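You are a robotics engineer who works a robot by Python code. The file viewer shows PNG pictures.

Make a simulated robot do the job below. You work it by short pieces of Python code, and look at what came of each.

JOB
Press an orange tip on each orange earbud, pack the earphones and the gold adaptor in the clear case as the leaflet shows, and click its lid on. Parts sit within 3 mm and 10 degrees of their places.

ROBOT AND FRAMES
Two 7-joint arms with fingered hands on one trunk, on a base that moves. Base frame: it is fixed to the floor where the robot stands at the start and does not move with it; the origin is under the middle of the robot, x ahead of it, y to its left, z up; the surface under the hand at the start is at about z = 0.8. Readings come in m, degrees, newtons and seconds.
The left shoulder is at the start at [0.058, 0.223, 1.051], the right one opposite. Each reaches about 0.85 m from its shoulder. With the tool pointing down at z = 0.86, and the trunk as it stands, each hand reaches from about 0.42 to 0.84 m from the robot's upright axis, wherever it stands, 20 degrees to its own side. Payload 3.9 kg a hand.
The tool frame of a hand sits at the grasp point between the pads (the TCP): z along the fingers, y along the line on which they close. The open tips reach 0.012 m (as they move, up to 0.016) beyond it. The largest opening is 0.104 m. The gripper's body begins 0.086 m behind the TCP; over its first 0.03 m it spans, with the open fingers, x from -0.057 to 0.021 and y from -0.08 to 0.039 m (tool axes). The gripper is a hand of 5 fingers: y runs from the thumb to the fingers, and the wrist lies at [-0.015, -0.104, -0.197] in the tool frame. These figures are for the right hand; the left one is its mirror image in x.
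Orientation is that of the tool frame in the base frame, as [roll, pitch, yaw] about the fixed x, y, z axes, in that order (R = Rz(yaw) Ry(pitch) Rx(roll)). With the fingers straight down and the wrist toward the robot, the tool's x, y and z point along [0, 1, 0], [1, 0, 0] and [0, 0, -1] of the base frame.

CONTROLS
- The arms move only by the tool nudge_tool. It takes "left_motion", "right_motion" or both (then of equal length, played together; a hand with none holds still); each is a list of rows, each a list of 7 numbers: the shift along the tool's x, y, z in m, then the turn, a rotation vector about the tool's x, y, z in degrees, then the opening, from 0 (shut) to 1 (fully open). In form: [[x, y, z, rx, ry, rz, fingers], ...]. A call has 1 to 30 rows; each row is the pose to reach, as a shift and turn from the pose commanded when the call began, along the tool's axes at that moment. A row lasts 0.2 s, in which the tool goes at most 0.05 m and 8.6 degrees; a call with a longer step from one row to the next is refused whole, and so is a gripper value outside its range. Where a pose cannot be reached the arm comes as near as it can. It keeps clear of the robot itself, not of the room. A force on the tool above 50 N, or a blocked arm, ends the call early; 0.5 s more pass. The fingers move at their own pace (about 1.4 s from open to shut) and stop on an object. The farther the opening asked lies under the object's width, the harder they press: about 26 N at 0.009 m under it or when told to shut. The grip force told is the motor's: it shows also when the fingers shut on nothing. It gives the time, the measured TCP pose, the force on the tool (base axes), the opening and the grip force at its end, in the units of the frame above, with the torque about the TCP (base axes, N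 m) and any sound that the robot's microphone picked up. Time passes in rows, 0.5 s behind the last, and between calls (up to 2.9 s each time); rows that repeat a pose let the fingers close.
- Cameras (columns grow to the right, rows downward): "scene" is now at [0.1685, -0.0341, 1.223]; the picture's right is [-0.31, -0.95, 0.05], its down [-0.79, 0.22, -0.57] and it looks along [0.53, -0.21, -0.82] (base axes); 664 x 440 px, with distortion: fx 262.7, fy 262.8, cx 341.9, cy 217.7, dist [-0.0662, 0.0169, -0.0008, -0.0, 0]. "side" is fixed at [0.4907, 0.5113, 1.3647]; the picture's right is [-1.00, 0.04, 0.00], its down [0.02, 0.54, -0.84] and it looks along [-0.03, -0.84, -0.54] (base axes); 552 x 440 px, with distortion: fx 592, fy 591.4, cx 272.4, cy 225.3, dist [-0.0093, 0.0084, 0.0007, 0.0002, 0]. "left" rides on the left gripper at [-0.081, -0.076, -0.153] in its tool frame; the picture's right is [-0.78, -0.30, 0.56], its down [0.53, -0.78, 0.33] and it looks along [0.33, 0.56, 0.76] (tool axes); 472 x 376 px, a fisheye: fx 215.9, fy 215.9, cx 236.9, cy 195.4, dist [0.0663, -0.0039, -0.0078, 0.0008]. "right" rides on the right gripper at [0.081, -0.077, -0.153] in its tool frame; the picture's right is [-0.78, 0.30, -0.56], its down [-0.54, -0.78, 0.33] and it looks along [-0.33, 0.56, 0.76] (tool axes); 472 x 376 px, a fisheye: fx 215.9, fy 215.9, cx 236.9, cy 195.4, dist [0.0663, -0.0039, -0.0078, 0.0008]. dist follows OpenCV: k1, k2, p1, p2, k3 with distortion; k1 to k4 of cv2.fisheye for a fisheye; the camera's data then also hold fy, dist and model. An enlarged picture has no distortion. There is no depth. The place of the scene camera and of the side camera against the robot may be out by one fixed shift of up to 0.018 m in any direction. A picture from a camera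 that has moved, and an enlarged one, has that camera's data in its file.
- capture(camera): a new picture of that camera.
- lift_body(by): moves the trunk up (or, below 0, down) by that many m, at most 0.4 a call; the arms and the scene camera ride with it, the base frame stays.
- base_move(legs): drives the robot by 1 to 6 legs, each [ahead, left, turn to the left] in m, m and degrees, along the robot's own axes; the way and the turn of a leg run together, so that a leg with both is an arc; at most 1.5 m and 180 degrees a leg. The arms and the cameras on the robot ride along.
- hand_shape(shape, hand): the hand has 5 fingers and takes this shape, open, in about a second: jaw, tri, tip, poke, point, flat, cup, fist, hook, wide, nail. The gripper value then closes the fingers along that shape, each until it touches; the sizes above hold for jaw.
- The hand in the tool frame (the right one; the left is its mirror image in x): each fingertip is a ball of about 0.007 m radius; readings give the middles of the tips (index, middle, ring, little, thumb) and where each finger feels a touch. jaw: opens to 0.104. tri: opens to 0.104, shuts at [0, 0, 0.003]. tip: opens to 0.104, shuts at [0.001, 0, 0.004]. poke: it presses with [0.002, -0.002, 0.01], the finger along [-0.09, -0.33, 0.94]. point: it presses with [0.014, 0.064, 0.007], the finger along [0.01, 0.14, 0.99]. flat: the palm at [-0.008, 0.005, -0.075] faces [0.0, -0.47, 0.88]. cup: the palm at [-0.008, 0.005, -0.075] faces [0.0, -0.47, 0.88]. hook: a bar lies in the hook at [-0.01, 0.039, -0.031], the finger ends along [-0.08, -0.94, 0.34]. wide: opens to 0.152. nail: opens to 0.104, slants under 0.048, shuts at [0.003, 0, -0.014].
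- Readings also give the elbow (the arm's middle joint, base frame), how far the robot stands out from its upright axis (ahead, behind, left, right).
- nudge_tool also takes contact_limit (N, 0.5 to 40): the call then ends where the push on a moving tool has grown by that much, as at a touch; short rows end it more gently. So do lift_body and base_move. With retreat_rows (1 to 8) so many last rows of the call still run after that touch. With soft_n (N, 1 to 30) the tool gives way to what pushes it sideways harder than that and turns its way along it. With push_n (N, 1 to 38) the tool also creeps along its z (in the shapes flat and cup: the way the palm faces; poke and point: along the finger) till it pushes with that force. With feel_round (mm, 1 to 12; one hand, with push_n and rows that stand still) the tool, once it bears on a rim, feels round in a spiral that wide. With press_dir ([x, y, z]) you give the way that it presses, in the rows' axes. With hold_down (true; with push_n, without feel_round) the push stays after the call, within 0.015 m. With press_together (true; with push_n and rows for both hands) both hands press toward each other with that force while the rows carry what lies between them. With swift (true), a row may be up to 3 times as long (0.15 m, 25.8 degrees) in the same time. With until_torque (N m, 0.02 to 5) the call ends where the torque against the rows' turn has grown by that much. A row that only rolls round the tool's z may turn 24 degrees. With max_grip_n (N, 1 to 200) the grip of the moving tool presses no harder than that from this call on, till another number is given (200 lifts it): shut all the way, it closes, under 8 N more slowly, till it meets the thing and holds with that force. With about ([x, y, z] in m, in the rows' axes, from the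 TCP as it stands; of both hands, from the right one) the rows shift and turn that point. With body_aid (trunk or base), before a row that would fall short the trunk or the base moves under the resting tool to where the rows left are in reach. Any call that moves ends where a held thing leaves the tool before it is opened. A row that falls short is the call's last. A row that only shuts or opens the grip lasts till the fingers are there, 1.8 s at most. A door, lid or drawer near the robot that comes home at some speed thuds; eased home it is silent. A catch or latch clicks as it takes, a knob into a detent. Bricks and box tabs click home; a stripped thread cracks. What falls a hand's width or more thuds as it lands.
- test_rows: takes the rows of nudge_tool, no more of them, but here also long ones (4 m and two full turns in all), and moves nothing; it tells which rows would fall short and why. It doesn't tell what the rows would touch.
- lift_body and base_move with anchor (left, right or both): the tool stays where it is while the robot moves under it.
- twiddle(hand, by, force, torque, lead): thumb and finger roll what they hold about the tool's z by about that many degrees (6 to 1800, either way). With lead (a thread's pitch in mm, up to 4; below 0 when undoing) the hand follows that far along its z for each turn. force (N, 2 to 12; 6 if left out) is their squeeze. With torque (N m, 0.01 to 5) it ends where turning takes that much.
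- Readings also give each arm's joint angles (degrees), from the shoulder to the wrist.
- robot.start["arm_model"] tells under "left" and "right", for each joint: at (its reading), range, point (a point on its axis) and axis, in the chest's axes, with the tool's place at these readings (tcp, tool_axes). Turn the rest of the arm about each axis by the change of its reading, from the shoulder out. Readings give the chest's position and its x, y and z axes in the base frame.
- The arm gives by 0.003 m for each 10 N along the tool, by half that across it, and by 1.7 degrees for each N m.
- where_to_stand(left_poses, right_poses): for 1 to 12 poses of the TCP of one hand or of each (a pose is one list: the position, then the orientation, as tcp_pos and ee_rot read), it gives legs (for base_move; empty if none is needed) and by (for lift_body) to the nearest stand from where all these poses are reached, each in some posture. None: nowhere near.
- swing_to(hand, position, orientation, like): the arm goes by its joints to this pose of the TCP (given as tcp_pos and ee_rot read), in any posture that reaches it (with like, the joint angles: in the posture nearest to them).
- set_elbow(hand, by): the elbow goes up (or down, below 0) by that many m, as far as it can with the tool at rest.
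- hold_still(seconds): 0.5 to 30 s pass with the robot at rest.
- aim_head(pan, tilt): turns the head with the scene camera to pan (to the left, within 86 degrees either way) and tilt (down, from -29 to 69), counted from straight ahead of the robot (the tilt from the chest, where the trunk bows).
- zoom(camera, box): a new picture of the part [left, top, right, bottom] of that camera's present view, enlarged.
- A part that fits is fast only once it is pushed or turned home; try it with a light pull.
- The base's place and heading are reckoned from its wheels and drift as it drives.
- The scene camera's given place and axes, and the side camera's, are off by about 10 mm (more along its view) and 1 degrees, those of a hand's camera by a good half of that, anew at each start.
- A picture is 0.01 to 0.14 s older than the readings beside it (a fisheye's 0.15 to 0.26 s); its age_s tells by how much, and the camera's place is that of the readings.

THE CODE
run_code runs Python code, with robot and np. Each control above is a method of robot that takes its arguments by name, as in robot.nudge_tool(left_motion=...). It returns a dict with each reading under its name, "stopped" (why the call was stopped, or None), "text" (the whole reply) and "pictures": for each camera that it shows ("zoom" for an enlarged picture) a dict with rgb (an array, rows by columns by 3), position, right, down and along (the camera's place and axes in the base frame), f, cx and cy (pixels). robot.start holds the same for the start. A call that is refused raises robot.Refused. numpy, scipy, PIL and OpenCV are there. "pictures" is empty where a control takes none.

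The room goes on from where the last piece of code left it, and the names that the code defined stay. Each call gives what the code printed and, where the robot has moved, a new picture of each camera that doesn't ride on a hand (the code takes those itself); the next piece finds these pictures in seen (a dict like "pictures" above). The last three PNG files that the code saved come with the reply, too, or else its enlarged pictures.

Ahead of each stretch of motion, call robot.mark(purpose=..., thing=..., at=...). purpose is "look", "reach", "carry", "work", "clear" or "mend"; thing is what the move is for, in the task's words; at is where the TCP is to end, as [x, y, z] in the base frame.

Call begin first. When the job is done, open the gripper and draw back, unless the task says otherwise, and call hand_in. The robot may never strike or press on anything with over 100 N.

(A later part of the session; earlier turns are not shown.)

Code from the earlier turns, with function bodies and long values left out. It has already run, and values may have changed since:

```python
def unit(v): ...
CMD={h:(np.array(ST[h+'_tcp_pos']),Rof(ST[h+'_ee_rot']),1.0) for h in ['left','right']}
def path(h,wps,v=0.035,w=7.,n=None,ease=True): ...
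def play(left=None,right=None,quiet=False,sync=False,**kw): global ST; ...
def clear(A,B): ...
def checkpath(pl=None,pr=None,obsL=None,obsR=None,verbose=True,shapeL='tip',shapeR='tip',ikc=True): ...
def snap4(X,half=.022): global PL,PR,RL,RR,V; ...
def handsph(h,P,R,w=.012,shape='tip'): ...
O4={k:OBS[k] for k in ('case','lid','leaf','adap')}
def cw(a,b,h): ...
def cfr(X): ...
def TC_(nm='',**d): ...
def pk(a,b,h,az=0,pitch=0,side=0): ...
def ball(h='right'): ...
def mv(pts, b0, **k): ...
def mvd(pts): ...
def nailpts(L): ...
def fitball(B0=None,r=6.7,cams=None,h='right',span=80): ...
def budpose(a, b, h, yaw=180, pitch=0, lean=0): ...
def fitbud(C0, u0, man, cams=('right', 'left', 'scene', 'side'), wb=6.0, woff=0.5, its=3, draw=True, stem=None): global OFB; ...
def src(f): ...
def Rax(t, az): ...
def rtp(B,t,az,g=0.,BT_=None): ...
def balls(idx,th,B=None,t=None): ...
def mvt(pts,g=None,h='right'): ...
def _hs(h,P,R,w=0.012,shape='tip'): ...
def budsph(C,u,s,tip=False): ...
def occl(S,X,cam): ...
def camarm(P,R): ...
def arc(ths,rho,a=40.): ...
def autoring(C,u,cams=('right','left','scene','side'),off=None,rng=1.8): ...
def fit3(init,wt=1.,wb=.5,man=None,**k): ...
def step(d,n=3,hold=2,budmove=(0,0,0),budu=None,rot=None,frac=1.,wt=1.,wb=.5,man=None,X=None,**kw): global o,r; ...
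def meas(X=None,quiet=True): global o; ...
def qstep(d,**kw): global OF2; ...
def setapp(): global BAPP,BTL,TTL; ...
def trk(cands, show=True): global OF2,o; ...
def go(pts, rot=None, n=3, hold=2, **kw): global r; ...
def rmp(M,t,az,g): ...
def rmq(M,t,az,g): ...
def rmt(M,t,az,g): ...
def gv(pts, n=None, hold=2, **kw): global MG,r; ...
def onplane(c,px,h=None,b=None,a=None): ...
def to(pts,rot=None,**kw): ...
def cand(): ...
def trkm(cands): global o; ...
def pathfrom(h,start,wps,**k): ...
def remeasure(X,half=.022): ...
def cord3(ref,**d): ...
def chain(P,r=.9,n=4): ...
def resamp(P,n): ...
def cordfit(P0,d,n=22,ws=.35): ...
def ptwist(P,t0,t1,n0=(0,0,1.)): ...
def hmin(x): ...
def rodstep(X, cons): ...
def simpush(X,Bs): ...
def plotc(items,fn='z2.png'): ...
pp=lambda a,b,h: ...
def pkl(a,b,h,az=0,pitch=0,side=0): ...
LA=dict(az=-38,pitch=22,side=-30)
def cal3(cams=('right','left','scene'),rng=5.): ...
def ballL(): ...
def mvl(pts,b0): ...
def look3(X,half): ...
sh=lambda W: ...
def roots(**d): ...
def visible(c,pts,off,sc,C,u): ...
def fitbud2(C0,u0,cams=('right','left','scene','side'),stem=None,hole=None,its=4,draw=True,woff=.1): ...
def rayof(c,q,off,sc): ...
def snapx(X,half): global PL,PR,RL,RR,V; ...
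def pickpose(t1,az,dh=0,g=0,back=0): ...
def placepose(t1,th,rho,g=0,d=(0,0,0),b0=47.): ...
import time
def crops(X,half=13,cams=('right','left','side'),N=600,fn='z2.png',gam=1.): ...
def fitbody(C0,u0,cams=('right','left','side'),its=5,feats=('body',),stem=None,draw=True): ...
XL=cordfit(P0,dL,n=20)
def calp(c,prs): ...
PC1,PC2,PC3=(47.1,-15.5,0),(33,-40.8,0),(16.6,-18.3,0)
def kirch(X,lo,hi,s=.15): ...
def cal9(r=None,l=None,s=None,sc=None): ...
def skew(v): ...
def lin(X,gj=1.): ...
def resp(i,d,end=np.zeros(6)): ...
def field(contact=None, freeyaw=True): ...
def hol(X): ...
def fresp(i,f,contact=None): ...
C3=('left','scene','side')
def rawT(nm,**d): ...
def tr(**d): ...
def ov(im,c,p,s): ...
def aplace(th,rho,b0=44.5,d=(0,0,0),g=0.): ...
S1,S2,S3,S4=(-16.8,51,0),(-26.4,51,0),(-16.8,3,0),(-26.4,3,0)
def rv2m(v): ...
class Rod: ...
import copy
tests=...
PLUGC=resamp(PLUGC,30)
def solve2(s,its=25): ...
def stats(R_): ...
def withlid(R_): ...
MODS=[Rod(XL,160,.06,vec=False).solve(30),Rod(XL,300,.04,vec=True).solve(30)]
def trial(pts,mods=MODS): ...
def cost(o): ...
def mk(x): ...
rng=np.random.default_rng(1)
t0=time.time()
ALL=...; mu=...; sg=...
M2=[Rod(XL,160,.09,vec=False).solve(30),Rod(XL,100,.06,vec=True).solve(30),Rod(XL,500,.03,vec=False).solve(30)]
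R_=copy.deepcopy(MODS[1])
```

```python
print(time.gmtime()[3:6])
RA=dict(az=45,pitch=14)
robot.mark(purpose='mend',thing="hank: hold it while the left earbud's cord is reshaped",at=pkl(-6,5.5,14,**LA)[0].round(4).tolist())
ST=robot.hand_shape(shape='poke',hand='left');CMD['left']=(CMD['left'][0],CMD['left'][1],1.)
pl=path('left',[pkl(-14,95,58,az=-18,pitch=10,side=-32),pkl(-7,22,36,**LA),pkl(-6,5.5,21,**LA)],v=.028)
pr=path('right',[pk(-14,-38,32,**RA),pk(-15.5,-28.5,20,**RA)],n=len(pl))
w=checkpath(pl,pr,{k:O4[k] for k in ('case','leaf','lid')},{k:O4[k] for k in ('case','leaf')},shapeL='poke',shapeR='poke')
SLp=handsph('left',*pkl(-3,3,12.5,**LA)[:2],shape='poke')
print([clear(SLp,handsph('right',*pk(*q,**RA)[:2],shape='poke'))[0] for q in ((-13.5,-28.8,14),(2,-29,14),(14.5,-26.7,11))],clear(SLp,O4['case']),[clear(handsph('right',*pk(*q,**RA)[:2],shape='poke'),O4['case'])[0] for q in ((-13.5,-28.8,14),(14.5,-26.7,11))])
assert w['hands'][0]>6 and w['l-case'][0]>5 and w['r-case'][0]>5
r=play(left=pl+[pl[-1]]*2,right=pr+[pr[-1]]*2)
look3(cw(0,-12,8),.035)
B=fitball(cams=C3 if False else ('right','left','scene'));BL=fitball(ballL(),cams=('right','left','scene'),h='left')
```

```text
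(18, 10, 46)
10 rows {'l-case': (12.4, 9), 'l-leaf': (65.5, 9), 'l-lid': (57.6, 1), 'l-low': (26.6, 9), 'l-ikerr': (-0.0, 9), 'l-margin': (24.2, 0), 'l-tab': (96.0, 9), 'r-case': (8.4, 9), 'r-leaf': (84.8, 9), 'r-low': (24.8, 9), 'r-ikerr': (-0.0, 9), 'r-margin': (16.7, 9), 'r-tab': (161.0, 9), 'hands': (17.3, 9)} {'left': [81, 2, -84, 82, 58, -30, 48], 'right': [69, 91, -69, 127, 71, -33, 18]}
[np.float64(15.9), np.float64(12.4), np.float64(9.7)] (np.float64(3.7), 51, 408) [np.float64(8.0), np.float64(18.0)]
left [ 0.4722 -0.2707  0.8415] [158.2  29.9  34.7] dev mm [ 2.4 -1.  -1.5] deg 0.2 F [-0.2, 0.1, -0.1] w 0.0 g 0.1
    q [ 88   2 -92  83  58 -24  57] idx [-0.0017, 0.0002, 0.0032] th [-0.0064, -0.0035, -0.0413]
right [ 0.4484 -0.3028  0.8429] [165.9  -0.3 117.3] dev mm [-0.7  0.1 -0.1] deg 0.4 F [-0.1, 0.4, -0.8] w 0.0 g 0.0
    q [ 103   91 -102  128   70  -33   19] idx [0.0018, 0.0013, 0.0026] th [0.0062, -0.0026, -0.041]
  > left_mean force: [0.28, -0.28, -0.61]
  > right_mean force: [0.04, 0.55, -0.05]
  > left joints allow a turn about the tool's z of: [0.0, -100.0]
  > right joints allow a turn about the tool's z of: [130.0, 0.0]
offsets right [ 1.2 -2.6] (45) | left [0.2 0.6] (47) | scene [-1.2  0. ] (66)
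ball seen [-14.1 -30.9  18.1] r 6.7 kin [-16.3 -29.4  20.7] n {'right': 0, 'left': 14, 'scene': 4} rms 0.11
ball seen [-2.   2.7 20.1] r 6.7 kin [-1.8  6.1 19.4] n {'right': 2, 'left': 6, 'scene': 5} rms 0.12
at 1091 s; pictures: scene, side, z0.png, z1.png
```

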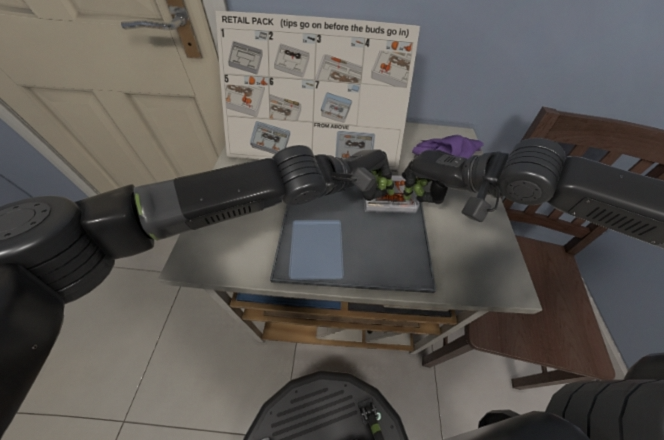

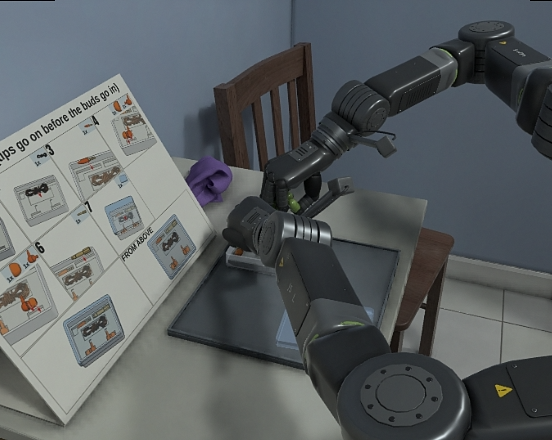

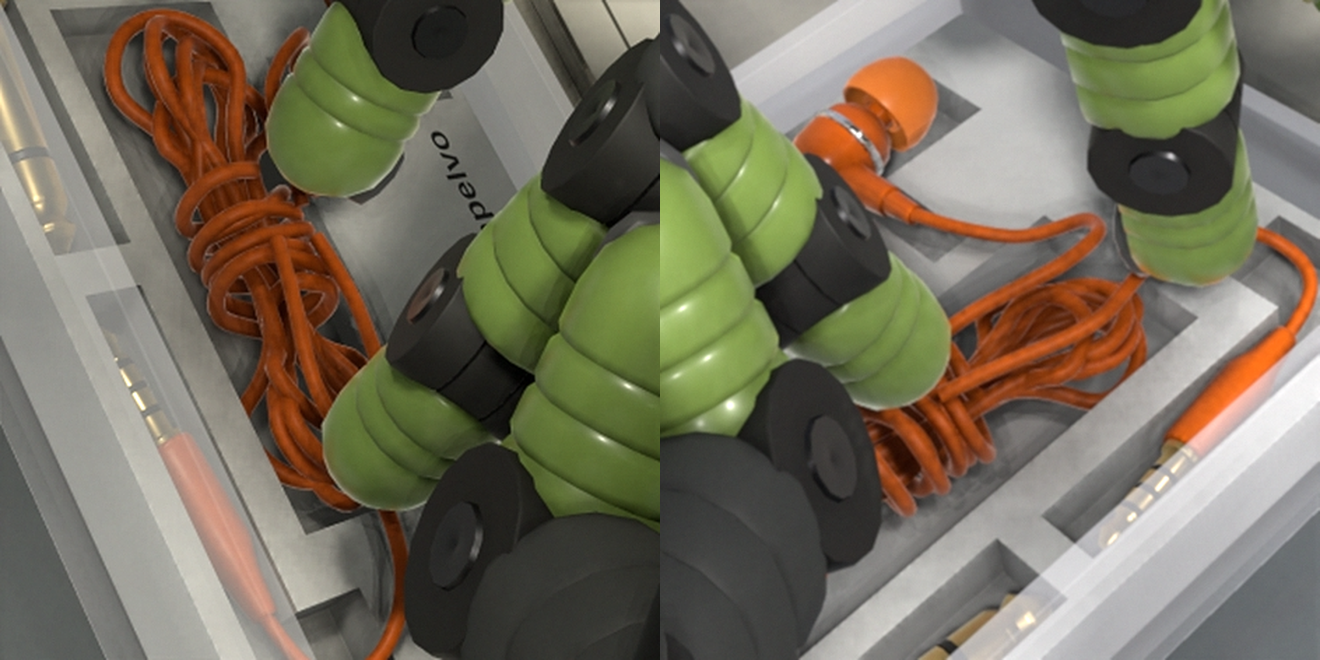

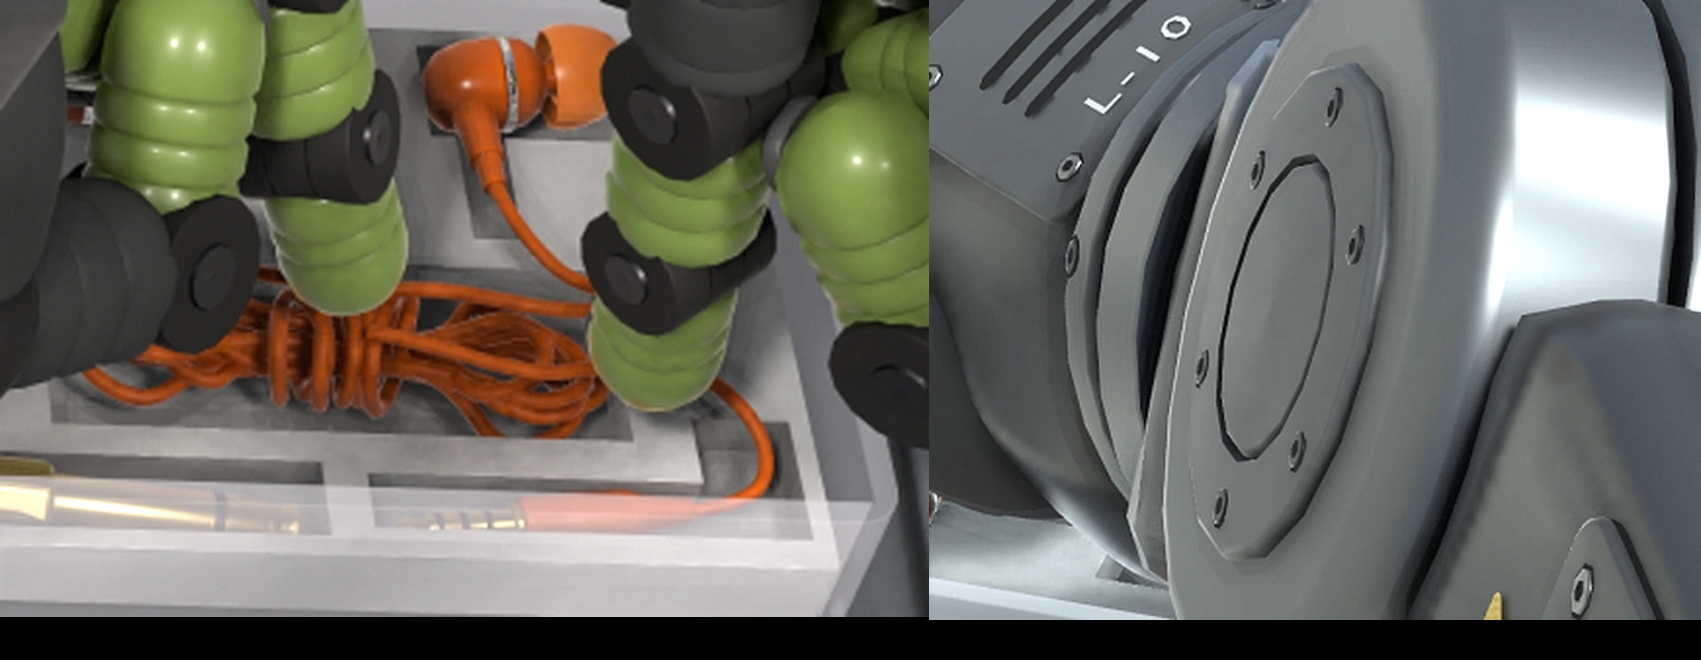

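```python
calp('scene',[(S3,(321,463)),((-12.3,-32.4,0),(632,441)),(PC3,(474,237)),(PC1,(417,45))])
calp('left',[(S3,(1000,539)),((-12.3,-32.4,0),(1196,320)),(PC2,(980,108)),(PC3,(935,260))])
calp('right',[(S3,(131,243)),((-12.3,-32.4,0),(304,533)),((-12.3,32.4,0),(51,8))])
B=cfr(TC_('R ball',right=(384,448),left=(1196,226),scene=(655,346)));BL=cfr(TC_('L ball',right=(330,132),left=(887,347),scene=(345,254)))
TC_('L root',right=(313,229),scene=(392,286));TC_('plug root',right=(278,239),left=(943,393),scene=(370,333))
print(ball(),ballL())
```

```text
scene [[-1.1, 0.1], [-1.0, 0.2], [-0.7, -0.5], [-0.5, -0.3]] was [-1.2  0. ]
left [[0.1, 0.5], [-0.2, 0.8], [0.2, 0.3], [-0.1, -0.2]] was [0.2 0.6]
right [[1.2, -2.5], [0.8, -2.4], [1.2, -2.8]] was [ 1.2 -2.6]
R ball [-14.9 -30.2  17.8] [ 0.2 -0.3 -0.4 -0.   0.4  0.6]
L ball [-3.7  3.  19.8] [-0.7  0.1 -0.2 -0.4  0.1 -0.2]
L root [-1.5 -4.1 11.2] [ 0.6 -0.1 -0.2  0.6]
plug root [-3.4 -2.6  6.6] [-0.2  0.  -0.   0.1  0.1 -0.2]
[-16.3 -29.4  20.7] [-3.   4.5 20.6]
at 1091 s; pictures: none, as the robot has not moved
```

```python
B=np.array([-14.9,-30.2,18.3]);BL=np.array([-3.3,3,20.])
pl=mvl([(-2.8,3.4,17.5),(-2.4,3.6,15.2),(-2.2,3.6,13.6),(-2.2,3.6,12.6),(-2.2,3.6,11.8),(-2.2,3.6,11.8),(-2.2,3.6,11.8)],BL)
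pr=mv([(-14.6,-29.8,17.2),(-14.2,-29.4,16.2),(-13.8,-29,15.3),(-13.5,-28.8,14.8),(-13.5,-28.8,14.8),(-13.5,-28.8,14.8),(-13.5,-28.8,14.8)],B)
r=play(left=pl,right=pr,contact_limit=2.5)
snap4(cw(4,-14,6),.035)
```

```text
left [ 0.4723 -0.2695  0.8354] [158.2  30.   34.8] dev mm [0. 0. 0.] deg 0.0 F [-0.6, -0.1, 1.3] w 0.0 g 0.1
    q [ 87   2 -93  82  58 -24  57] idx [-0.0017, 0.0002, 0.0032] th [-0.0064, -0.0035, -0.0413]
right [ 0.4503 -0.3026  0.8387] [165.9  -0.3 117.3] dev mm [0. 0. 0.] deg 0.0 F [0.5, 0.0, 0.9] w 0.0 g 0.0
    q [ 102   90 -102  128   69  -32   19] idx [0.0018, 0.0013, 0.0026] th [0.0062, -0.0026, -0.041]
  > left_mean force: [-0.12, 0.54, 2.38]
  > left_touch: [[0.0029, 0.0027, 0.0097], -, -, -, -]
  > right_mean force: [-0.06, -0.47, 0.07]
  > left joints allow a turn about the tool's z of: [0.0, -100.0]
  > right joints allow a turn about the tool's z of: [130.0, 0.0]
  > stopped in row 7 (left hand): the force on the tool changed by as much as was asked; the commanded pose now lies on the row's line, as far along as the tool got
STOPPED stopped in row 7 (left hand): the force on the tool changed by as much as was asked; the commanded pose now lies on the row's line, as far along as the tool got
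[('right', 660), ('left', 660), ('scene', 929), ('side', 772)]
at 1093 s; pictures: scene, side, z0.png, z1.png
```

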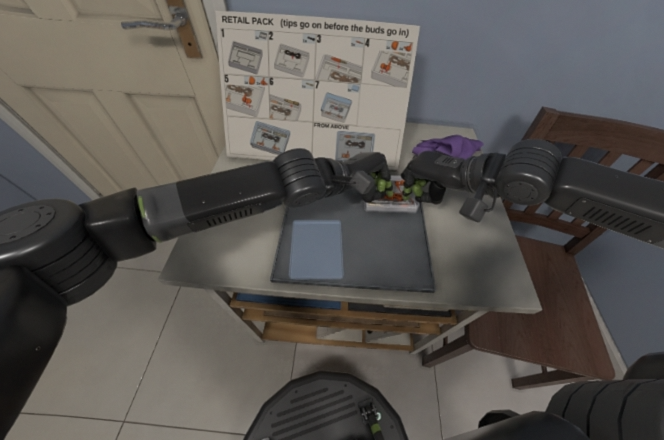

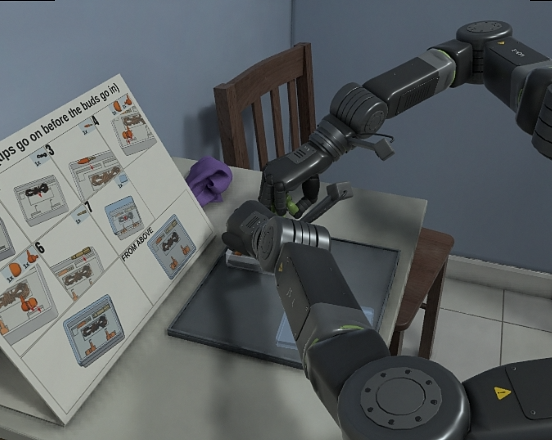

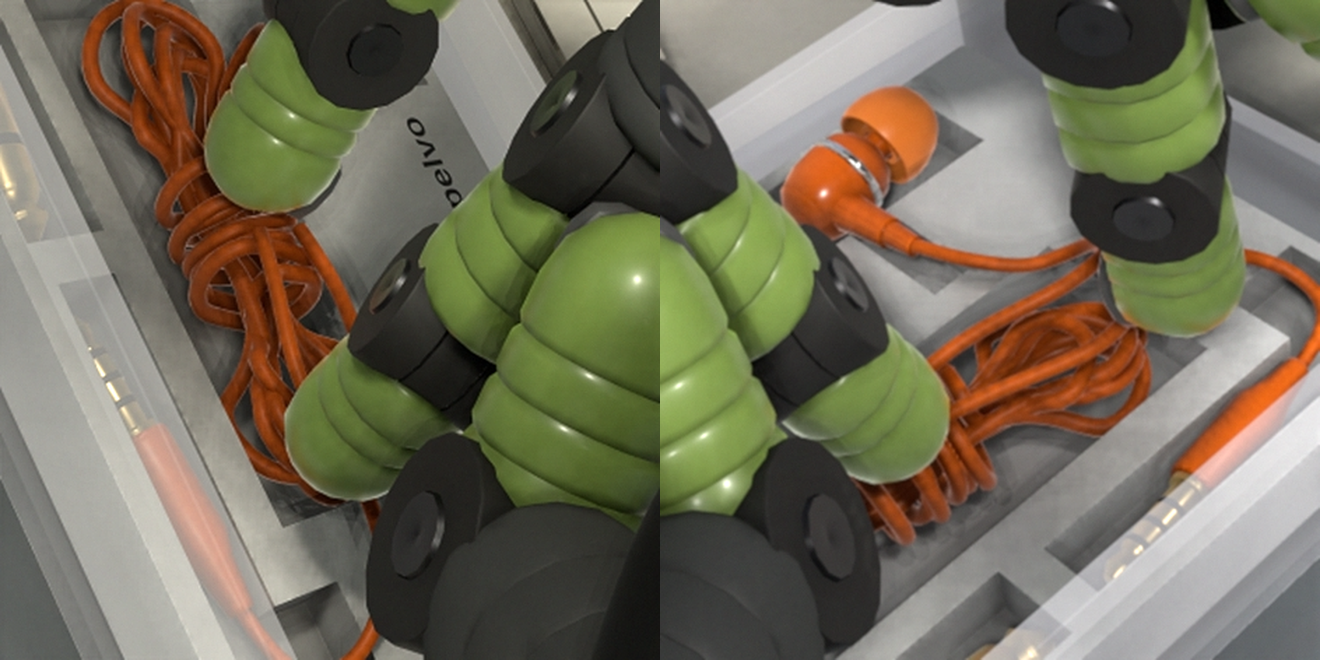

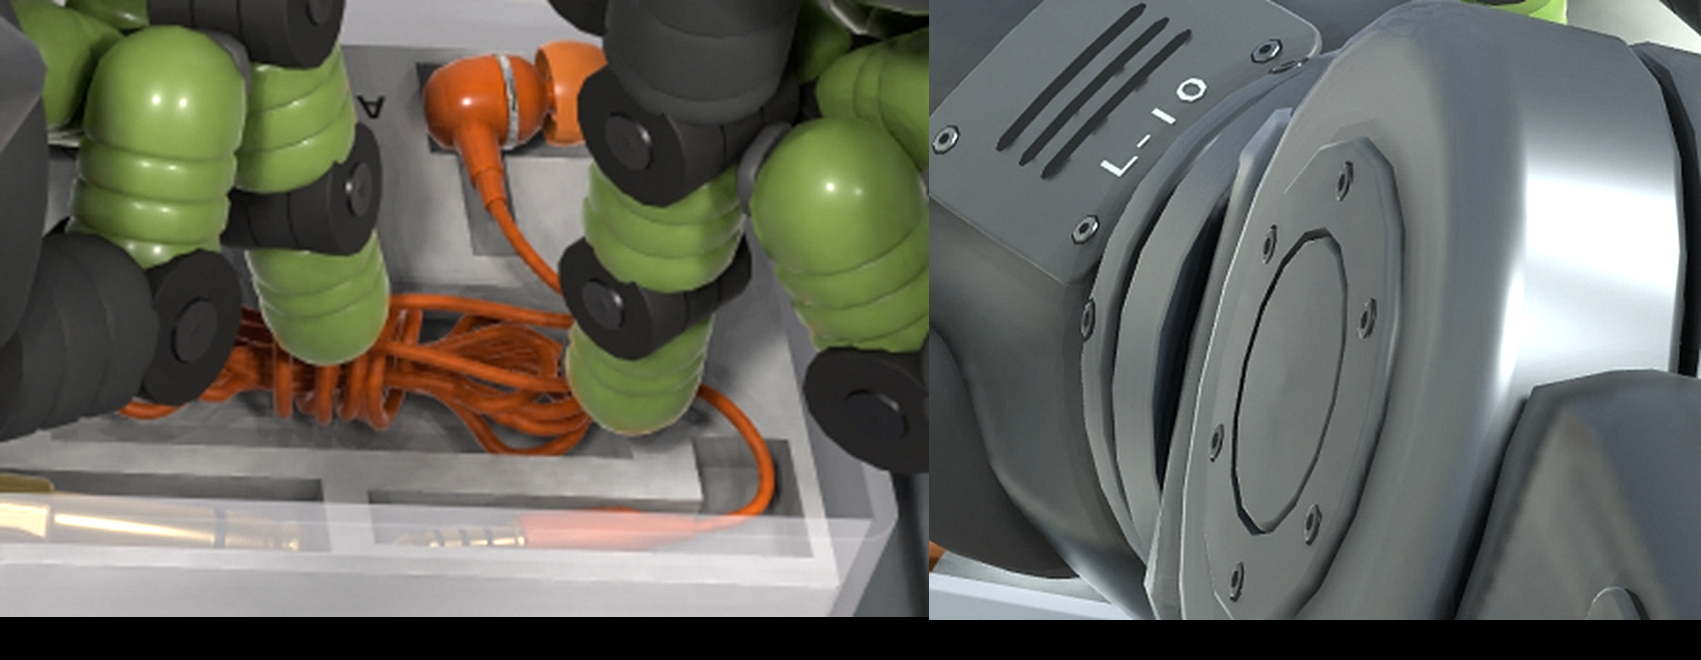

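```python
b0=np.array([-13.2,-29.3,14.2])
p=mv([(a_,-29.1,14.2) for a_ in (-12,-10.4,-8.8,-7.2,-5.6,-4,-2.4,-1,-1,-1)],b0)
robot.mark(purpose='mend',thing="left earbud's cord: turn its loop upright to take the twist out",at=mv([(14.5,-26.7,11)],b0)[0][0].round(4).tolist())
r=play(right=p)
snap4(cw(12,-20,6),.035);print(ball())
```

```text
right [ 0.4625 -0.3068  0.8376] [165.9  -0.3 117.3] dev mm [ 0.5 -0.7 -1.1] deg 0.0 F [-0.4, 0.3, 0.6] w 0.0 g 0.0
    q [ 102   89 -102  125   71  -32   18] idx [0.0022, 0.0002, 0.0036] th [0.0062, -0.0026, -0.041]
  > left_mean force: [-0.29, -0.24, 2.01]
  > left_touch: [[0.003, 0.0018, 0.0097], -, -, -, -]
  > right_mean force: [0.13, -0.22, -0.09]
  > right joints allow a turn about the tool's z of: [140.0, 0.0]
[('right', 660), ('left', 660), ('scene', 929), ('side', 772)]
[ -3.2 -27.4  15.1]
at 1095 s; pictures: scene, side, z0.png, z1.png
```

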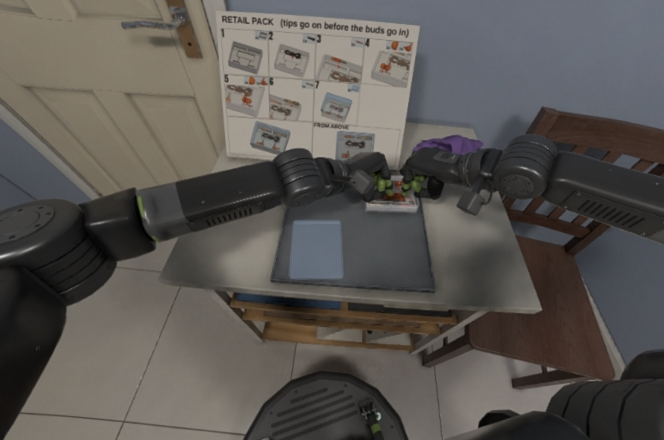

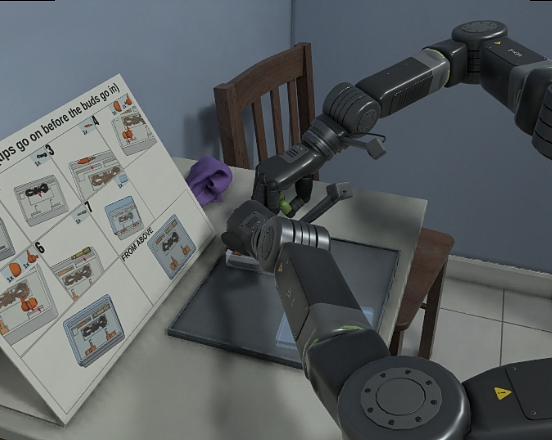

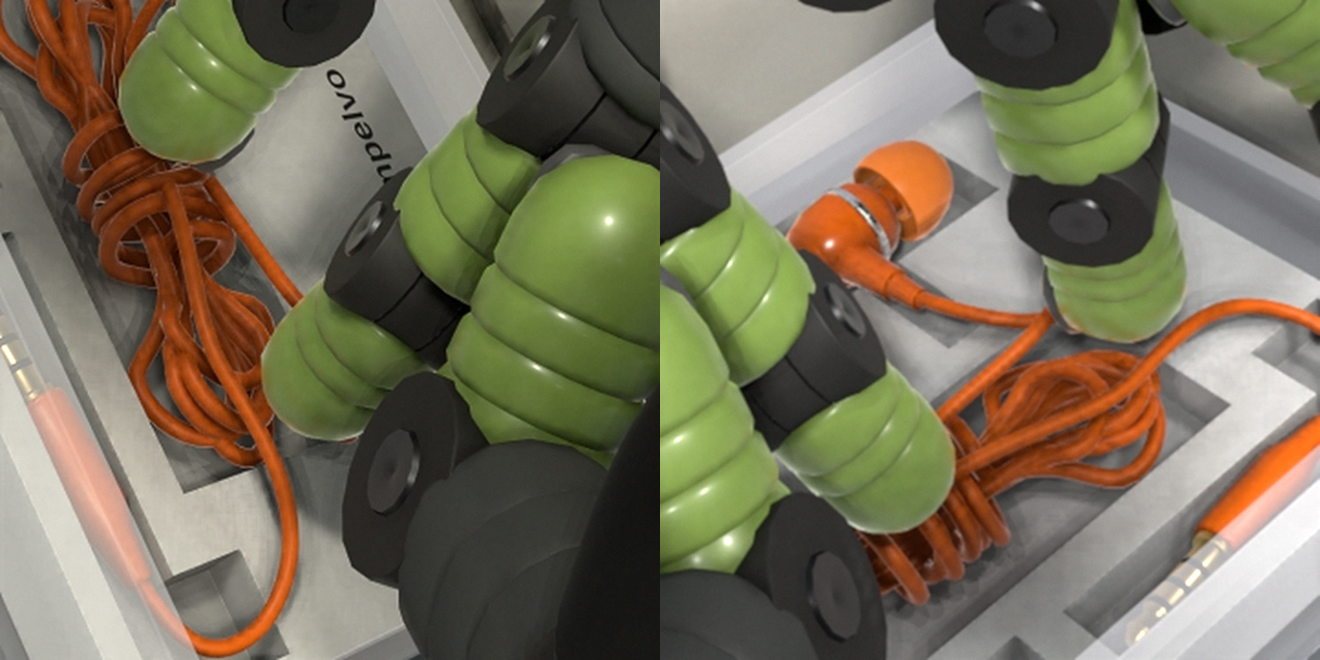

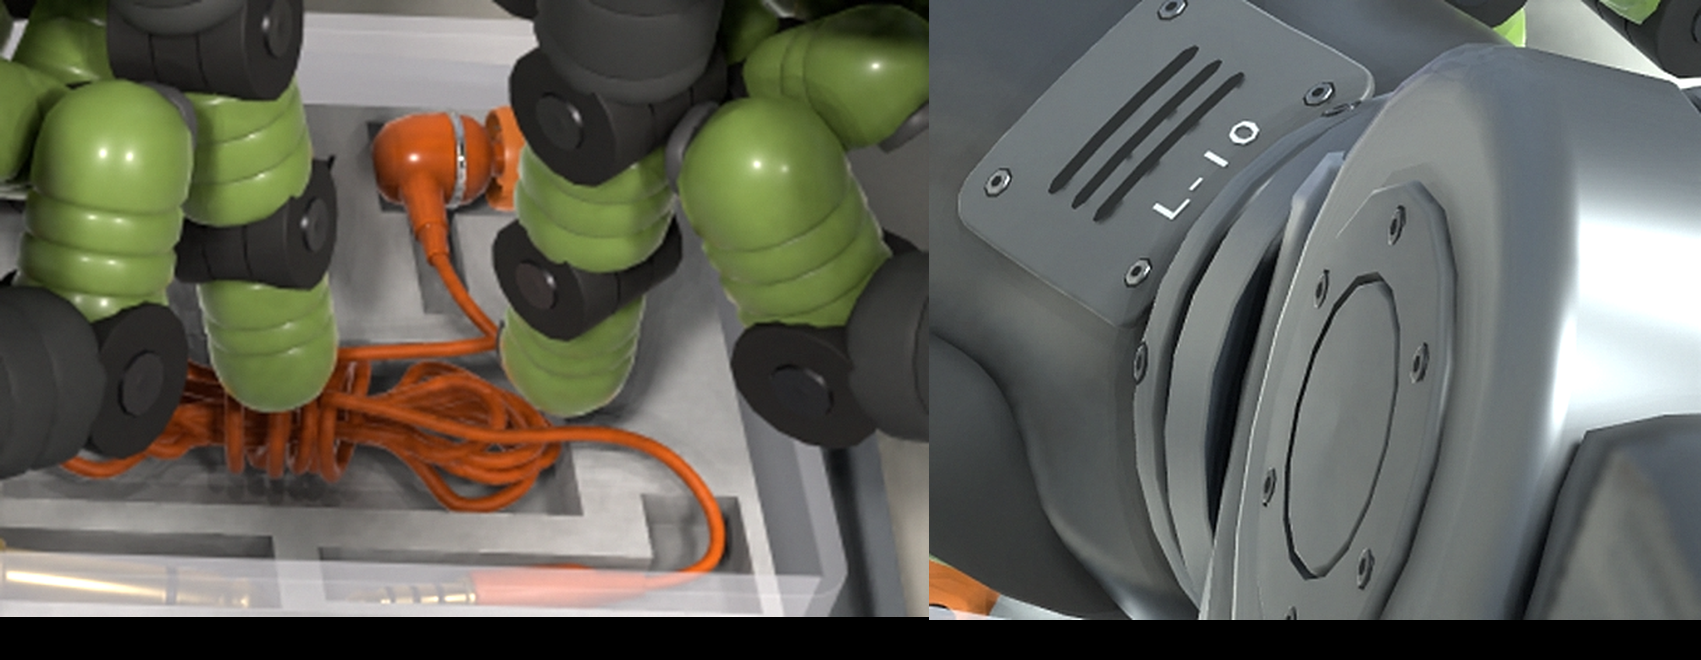

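```python
cord3('right',right=[(212,183),(250,238),(298,302)],left=[(925,428),(1000,365),(1055,314)],scene=[(330,354),(420,350),(505,343)])
TC_('R ball',right=(324,378),left=(1120,278),scene=(566,356))
p=mvd([(1.6,.1,0),(3.2,.3,-.1),(4.8,.5,-.2),(6.4,.7,-.3),(8,.9,-.4),(8,.9,-.4),(8,.9,-.4)])
r=play(right=p)
snap4(cw(12,-20,6),.035);print(ball())
```

```text
(212, 183) [ 2.4 -3.9  6.2] 2.54
(250, 238) [10.9 -8.8 -0.4] 0.20
(298, 302) [  8.3 -18.4   4. ] 0.04
R ball [ -0.8 -28.9  12.8] [ 1.5 -0.4  0.4  1.1 -0.   0.4]
right [ 0.4692 -0.3075  0.8382] [165.9  -0.3 117.3] dev mm [-0.7  0.1 -0.1] deg 0.0 F [-0.4, -0.3, 0.0] w 0.0 g 0.0
    q [ 102   88 -102  124   72  -32   17] idx [0.0022, 0.0002, 0.0036] th [0.0062, -0.0026, -0.041]
  > left_mean force: [-0.09, 0.56, 1.16]
  > left_touch: [[0.0025, 0.0027, 0.0093], -, -, -, -]
  > right_mean force: [-0.13, 0.25, 0.08]
  > right joints allow a turn about the tool's z of: [140.0, 0.0]
[('right', 660), ('left', 660), ('scene', 929), ('side', 772)]
[  4.8 -26.9  16.5]
at 1097 s; pictures: scene, side, z0.png, z1.png
```

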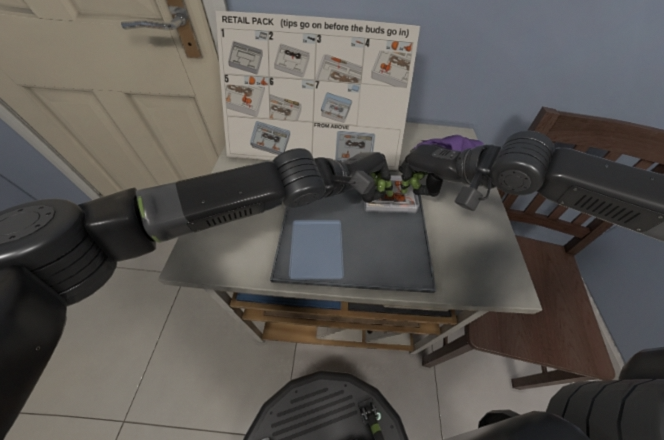

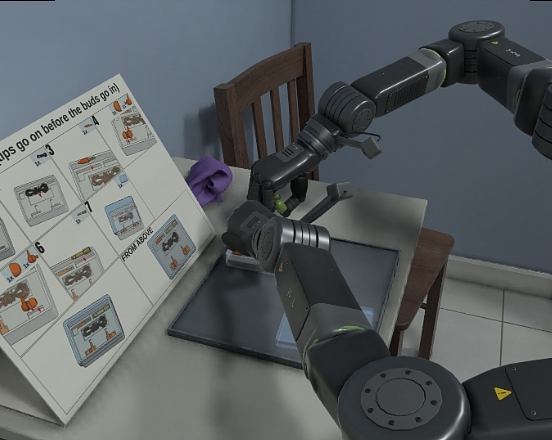

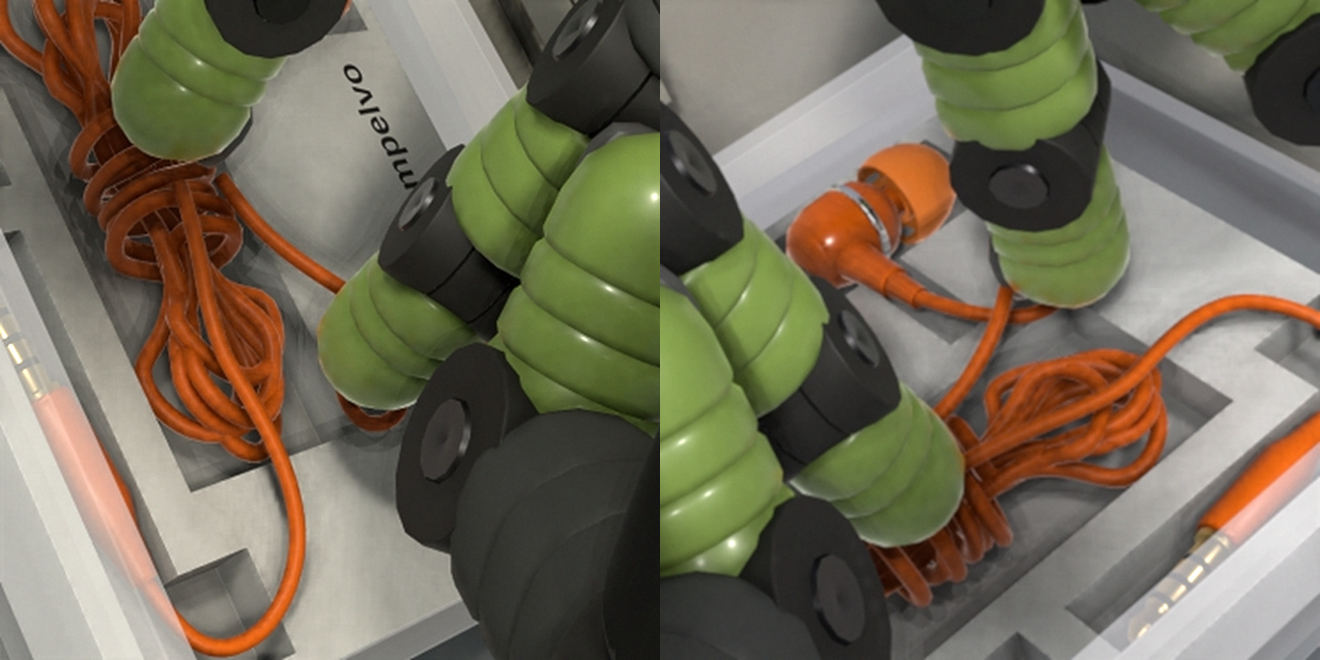

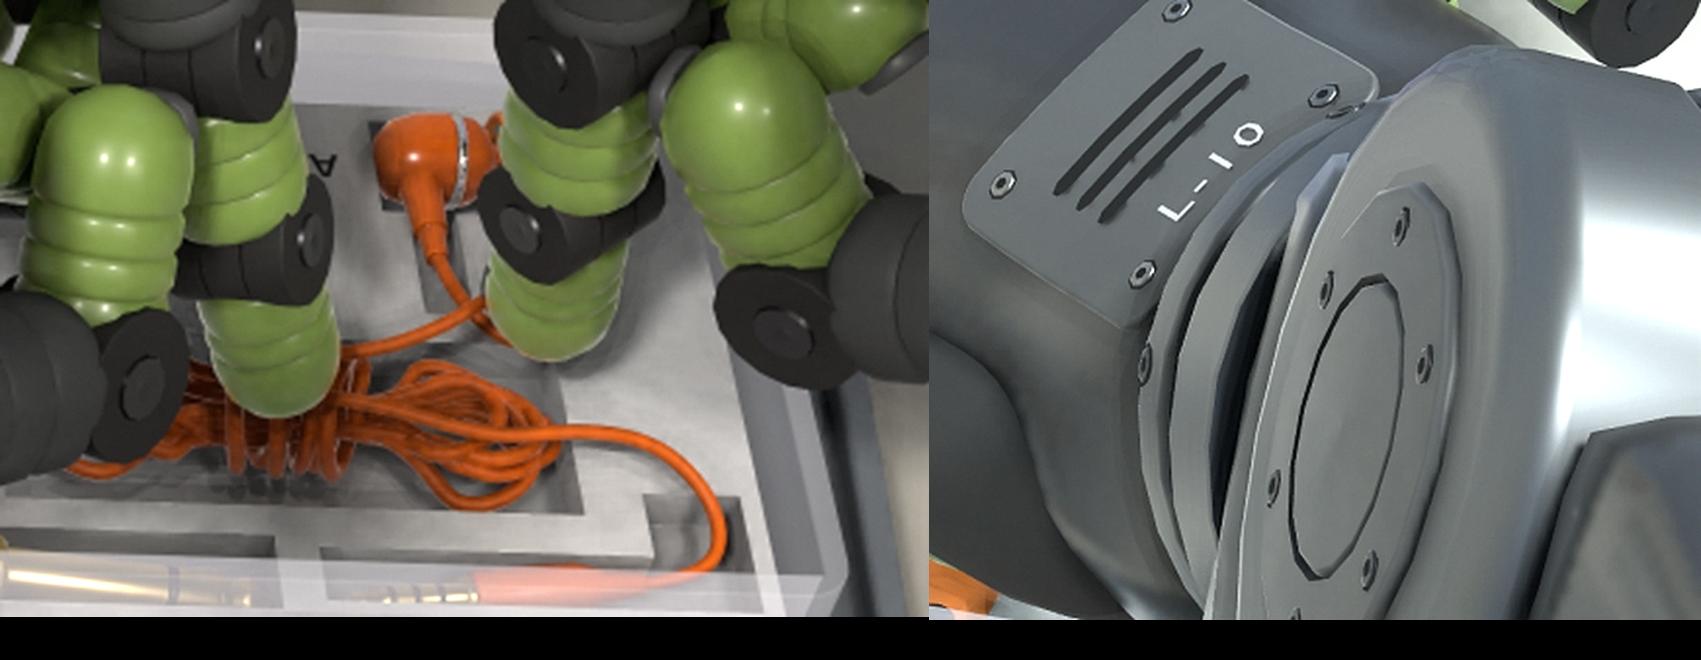

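```python
p=mvd([(1.6,.2,-.4),(3.2,.4,-.8),(4.8,.6,-1.2),(6.4,.8,-1.6),(8,1,-2),(8,1,-2),(8,1,-2)])
r=play(right=p,contact_limit=2.5)
snap4(cw(16,-22,6),.035);print(ball())
```

```text
right [ 0.4774 -0.3081  0.8368] [165.9  -0.3 117.3] dev mm [-0.4  0.9  0.5] deg 0.0 F [-0.3, 1.0, 0.4] w 0.0 g 0.0
    q [ 101   86 -102  122   72  -32   16] idx [0.0027, -0.0015, 0.0025] th [0.0062, -0.0026, -0.041]
  > left_mean force: [0.1, 0.08, 1.38]
  > left_touch: [[0.0028, 0.0021, 0.0097], -, -, -, -]
  > right_mean force: [-0.23, 0.09, 0.05]
  > right joints allow a turn about the tool's z of: [140.0, 0.0]
[('right', 660), ('left', 660), ('scene', 929), ('side', 772)]
[ 13.9 -25.6  12.7]
at 1099 s; pictures: scene, side, z0.png, z1.png
```

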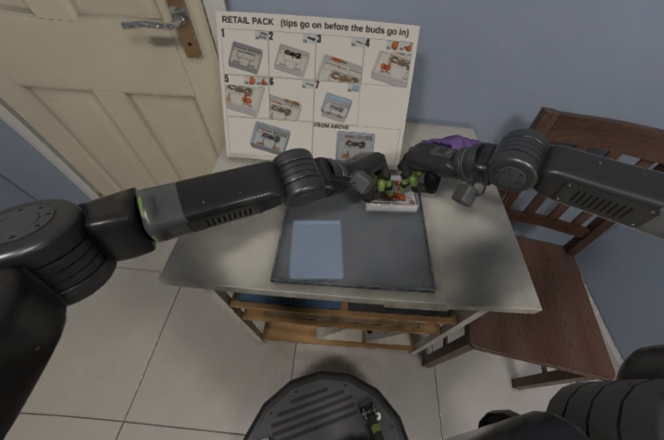

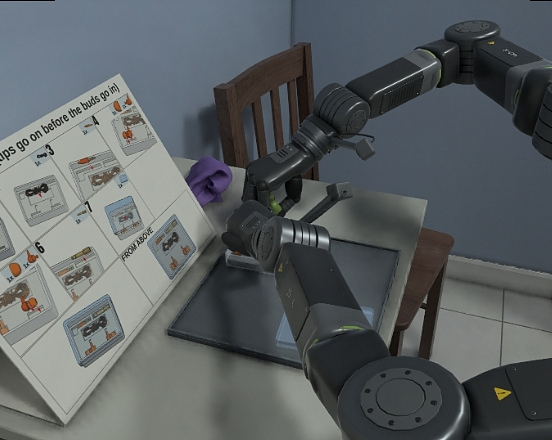

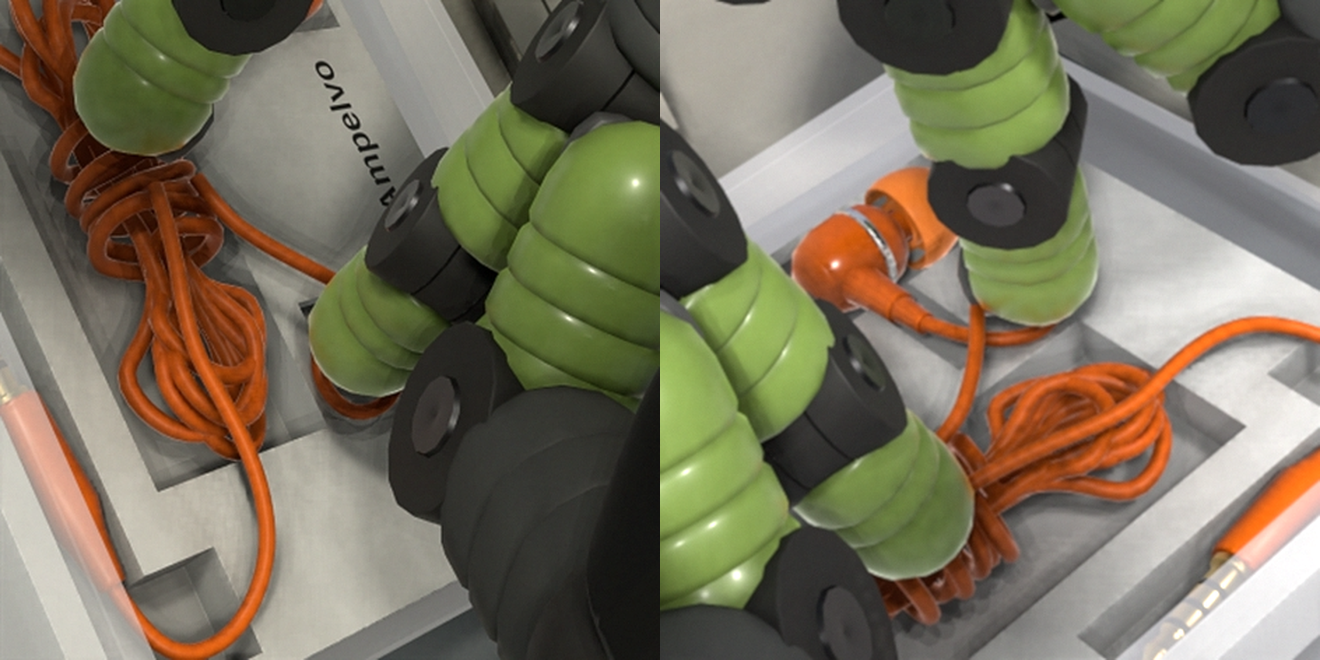

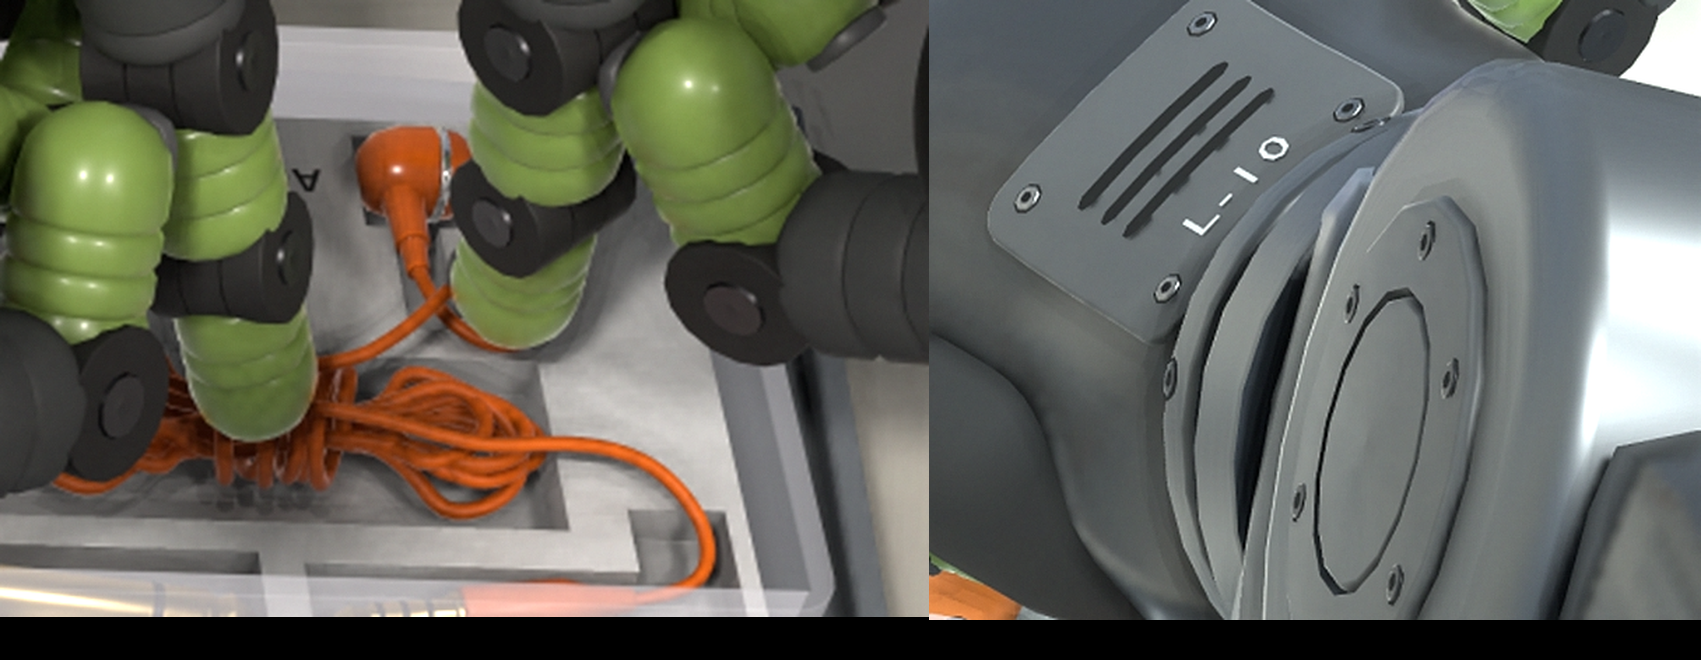

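```python
p=mvd([(-.8,0,.8),(-1.8,-.1,1.6),(-3,-.3,2.5),(-4.4,-.6,3.5),(-6,-1,4.8),(-8,-2,7),(-10,-5,11),(-12,-10,16),(-13,-16,20),(-13,-16,20),(-13,-16,20)])
robot.mark(purpose='clear',thing="left earbud's cord",at=p[-1][0].round(4).tolist())
r=play(right=p)
look3(cw(18,-22,5),.032)
```

```text
right [ 0.4597 -0.3205  0.8558] [165.9  -0.3 117.3] dev mm [-0.9 -0.1 -0.5] deg 0.0 F [0.7, 0.3, -0.2] w 0.0 g 0.2
    q [103  91 -99 124  78 -35  11] idx [0.0024, 0.0003, 0.0032] th [0.0062, -0.0026, -0.041]
  > left_mean force: [0.5, 0.03, 1.89]
  > left_touch: [[0.002, -0.006, 0.0069], -, -, -, -]
  > right_mean force: [-0.14, 0.01, -0.17]
  > right joints allow a turn about the tool's z of: [140.0, -190.0]
offsets right [ 2.  -1.4] (60) | left [-0.8 -0.6] (52) | scene [-1.  -0.8] (69)
at 1101 s; pictures: scene, side, z0.png, z1.png
```

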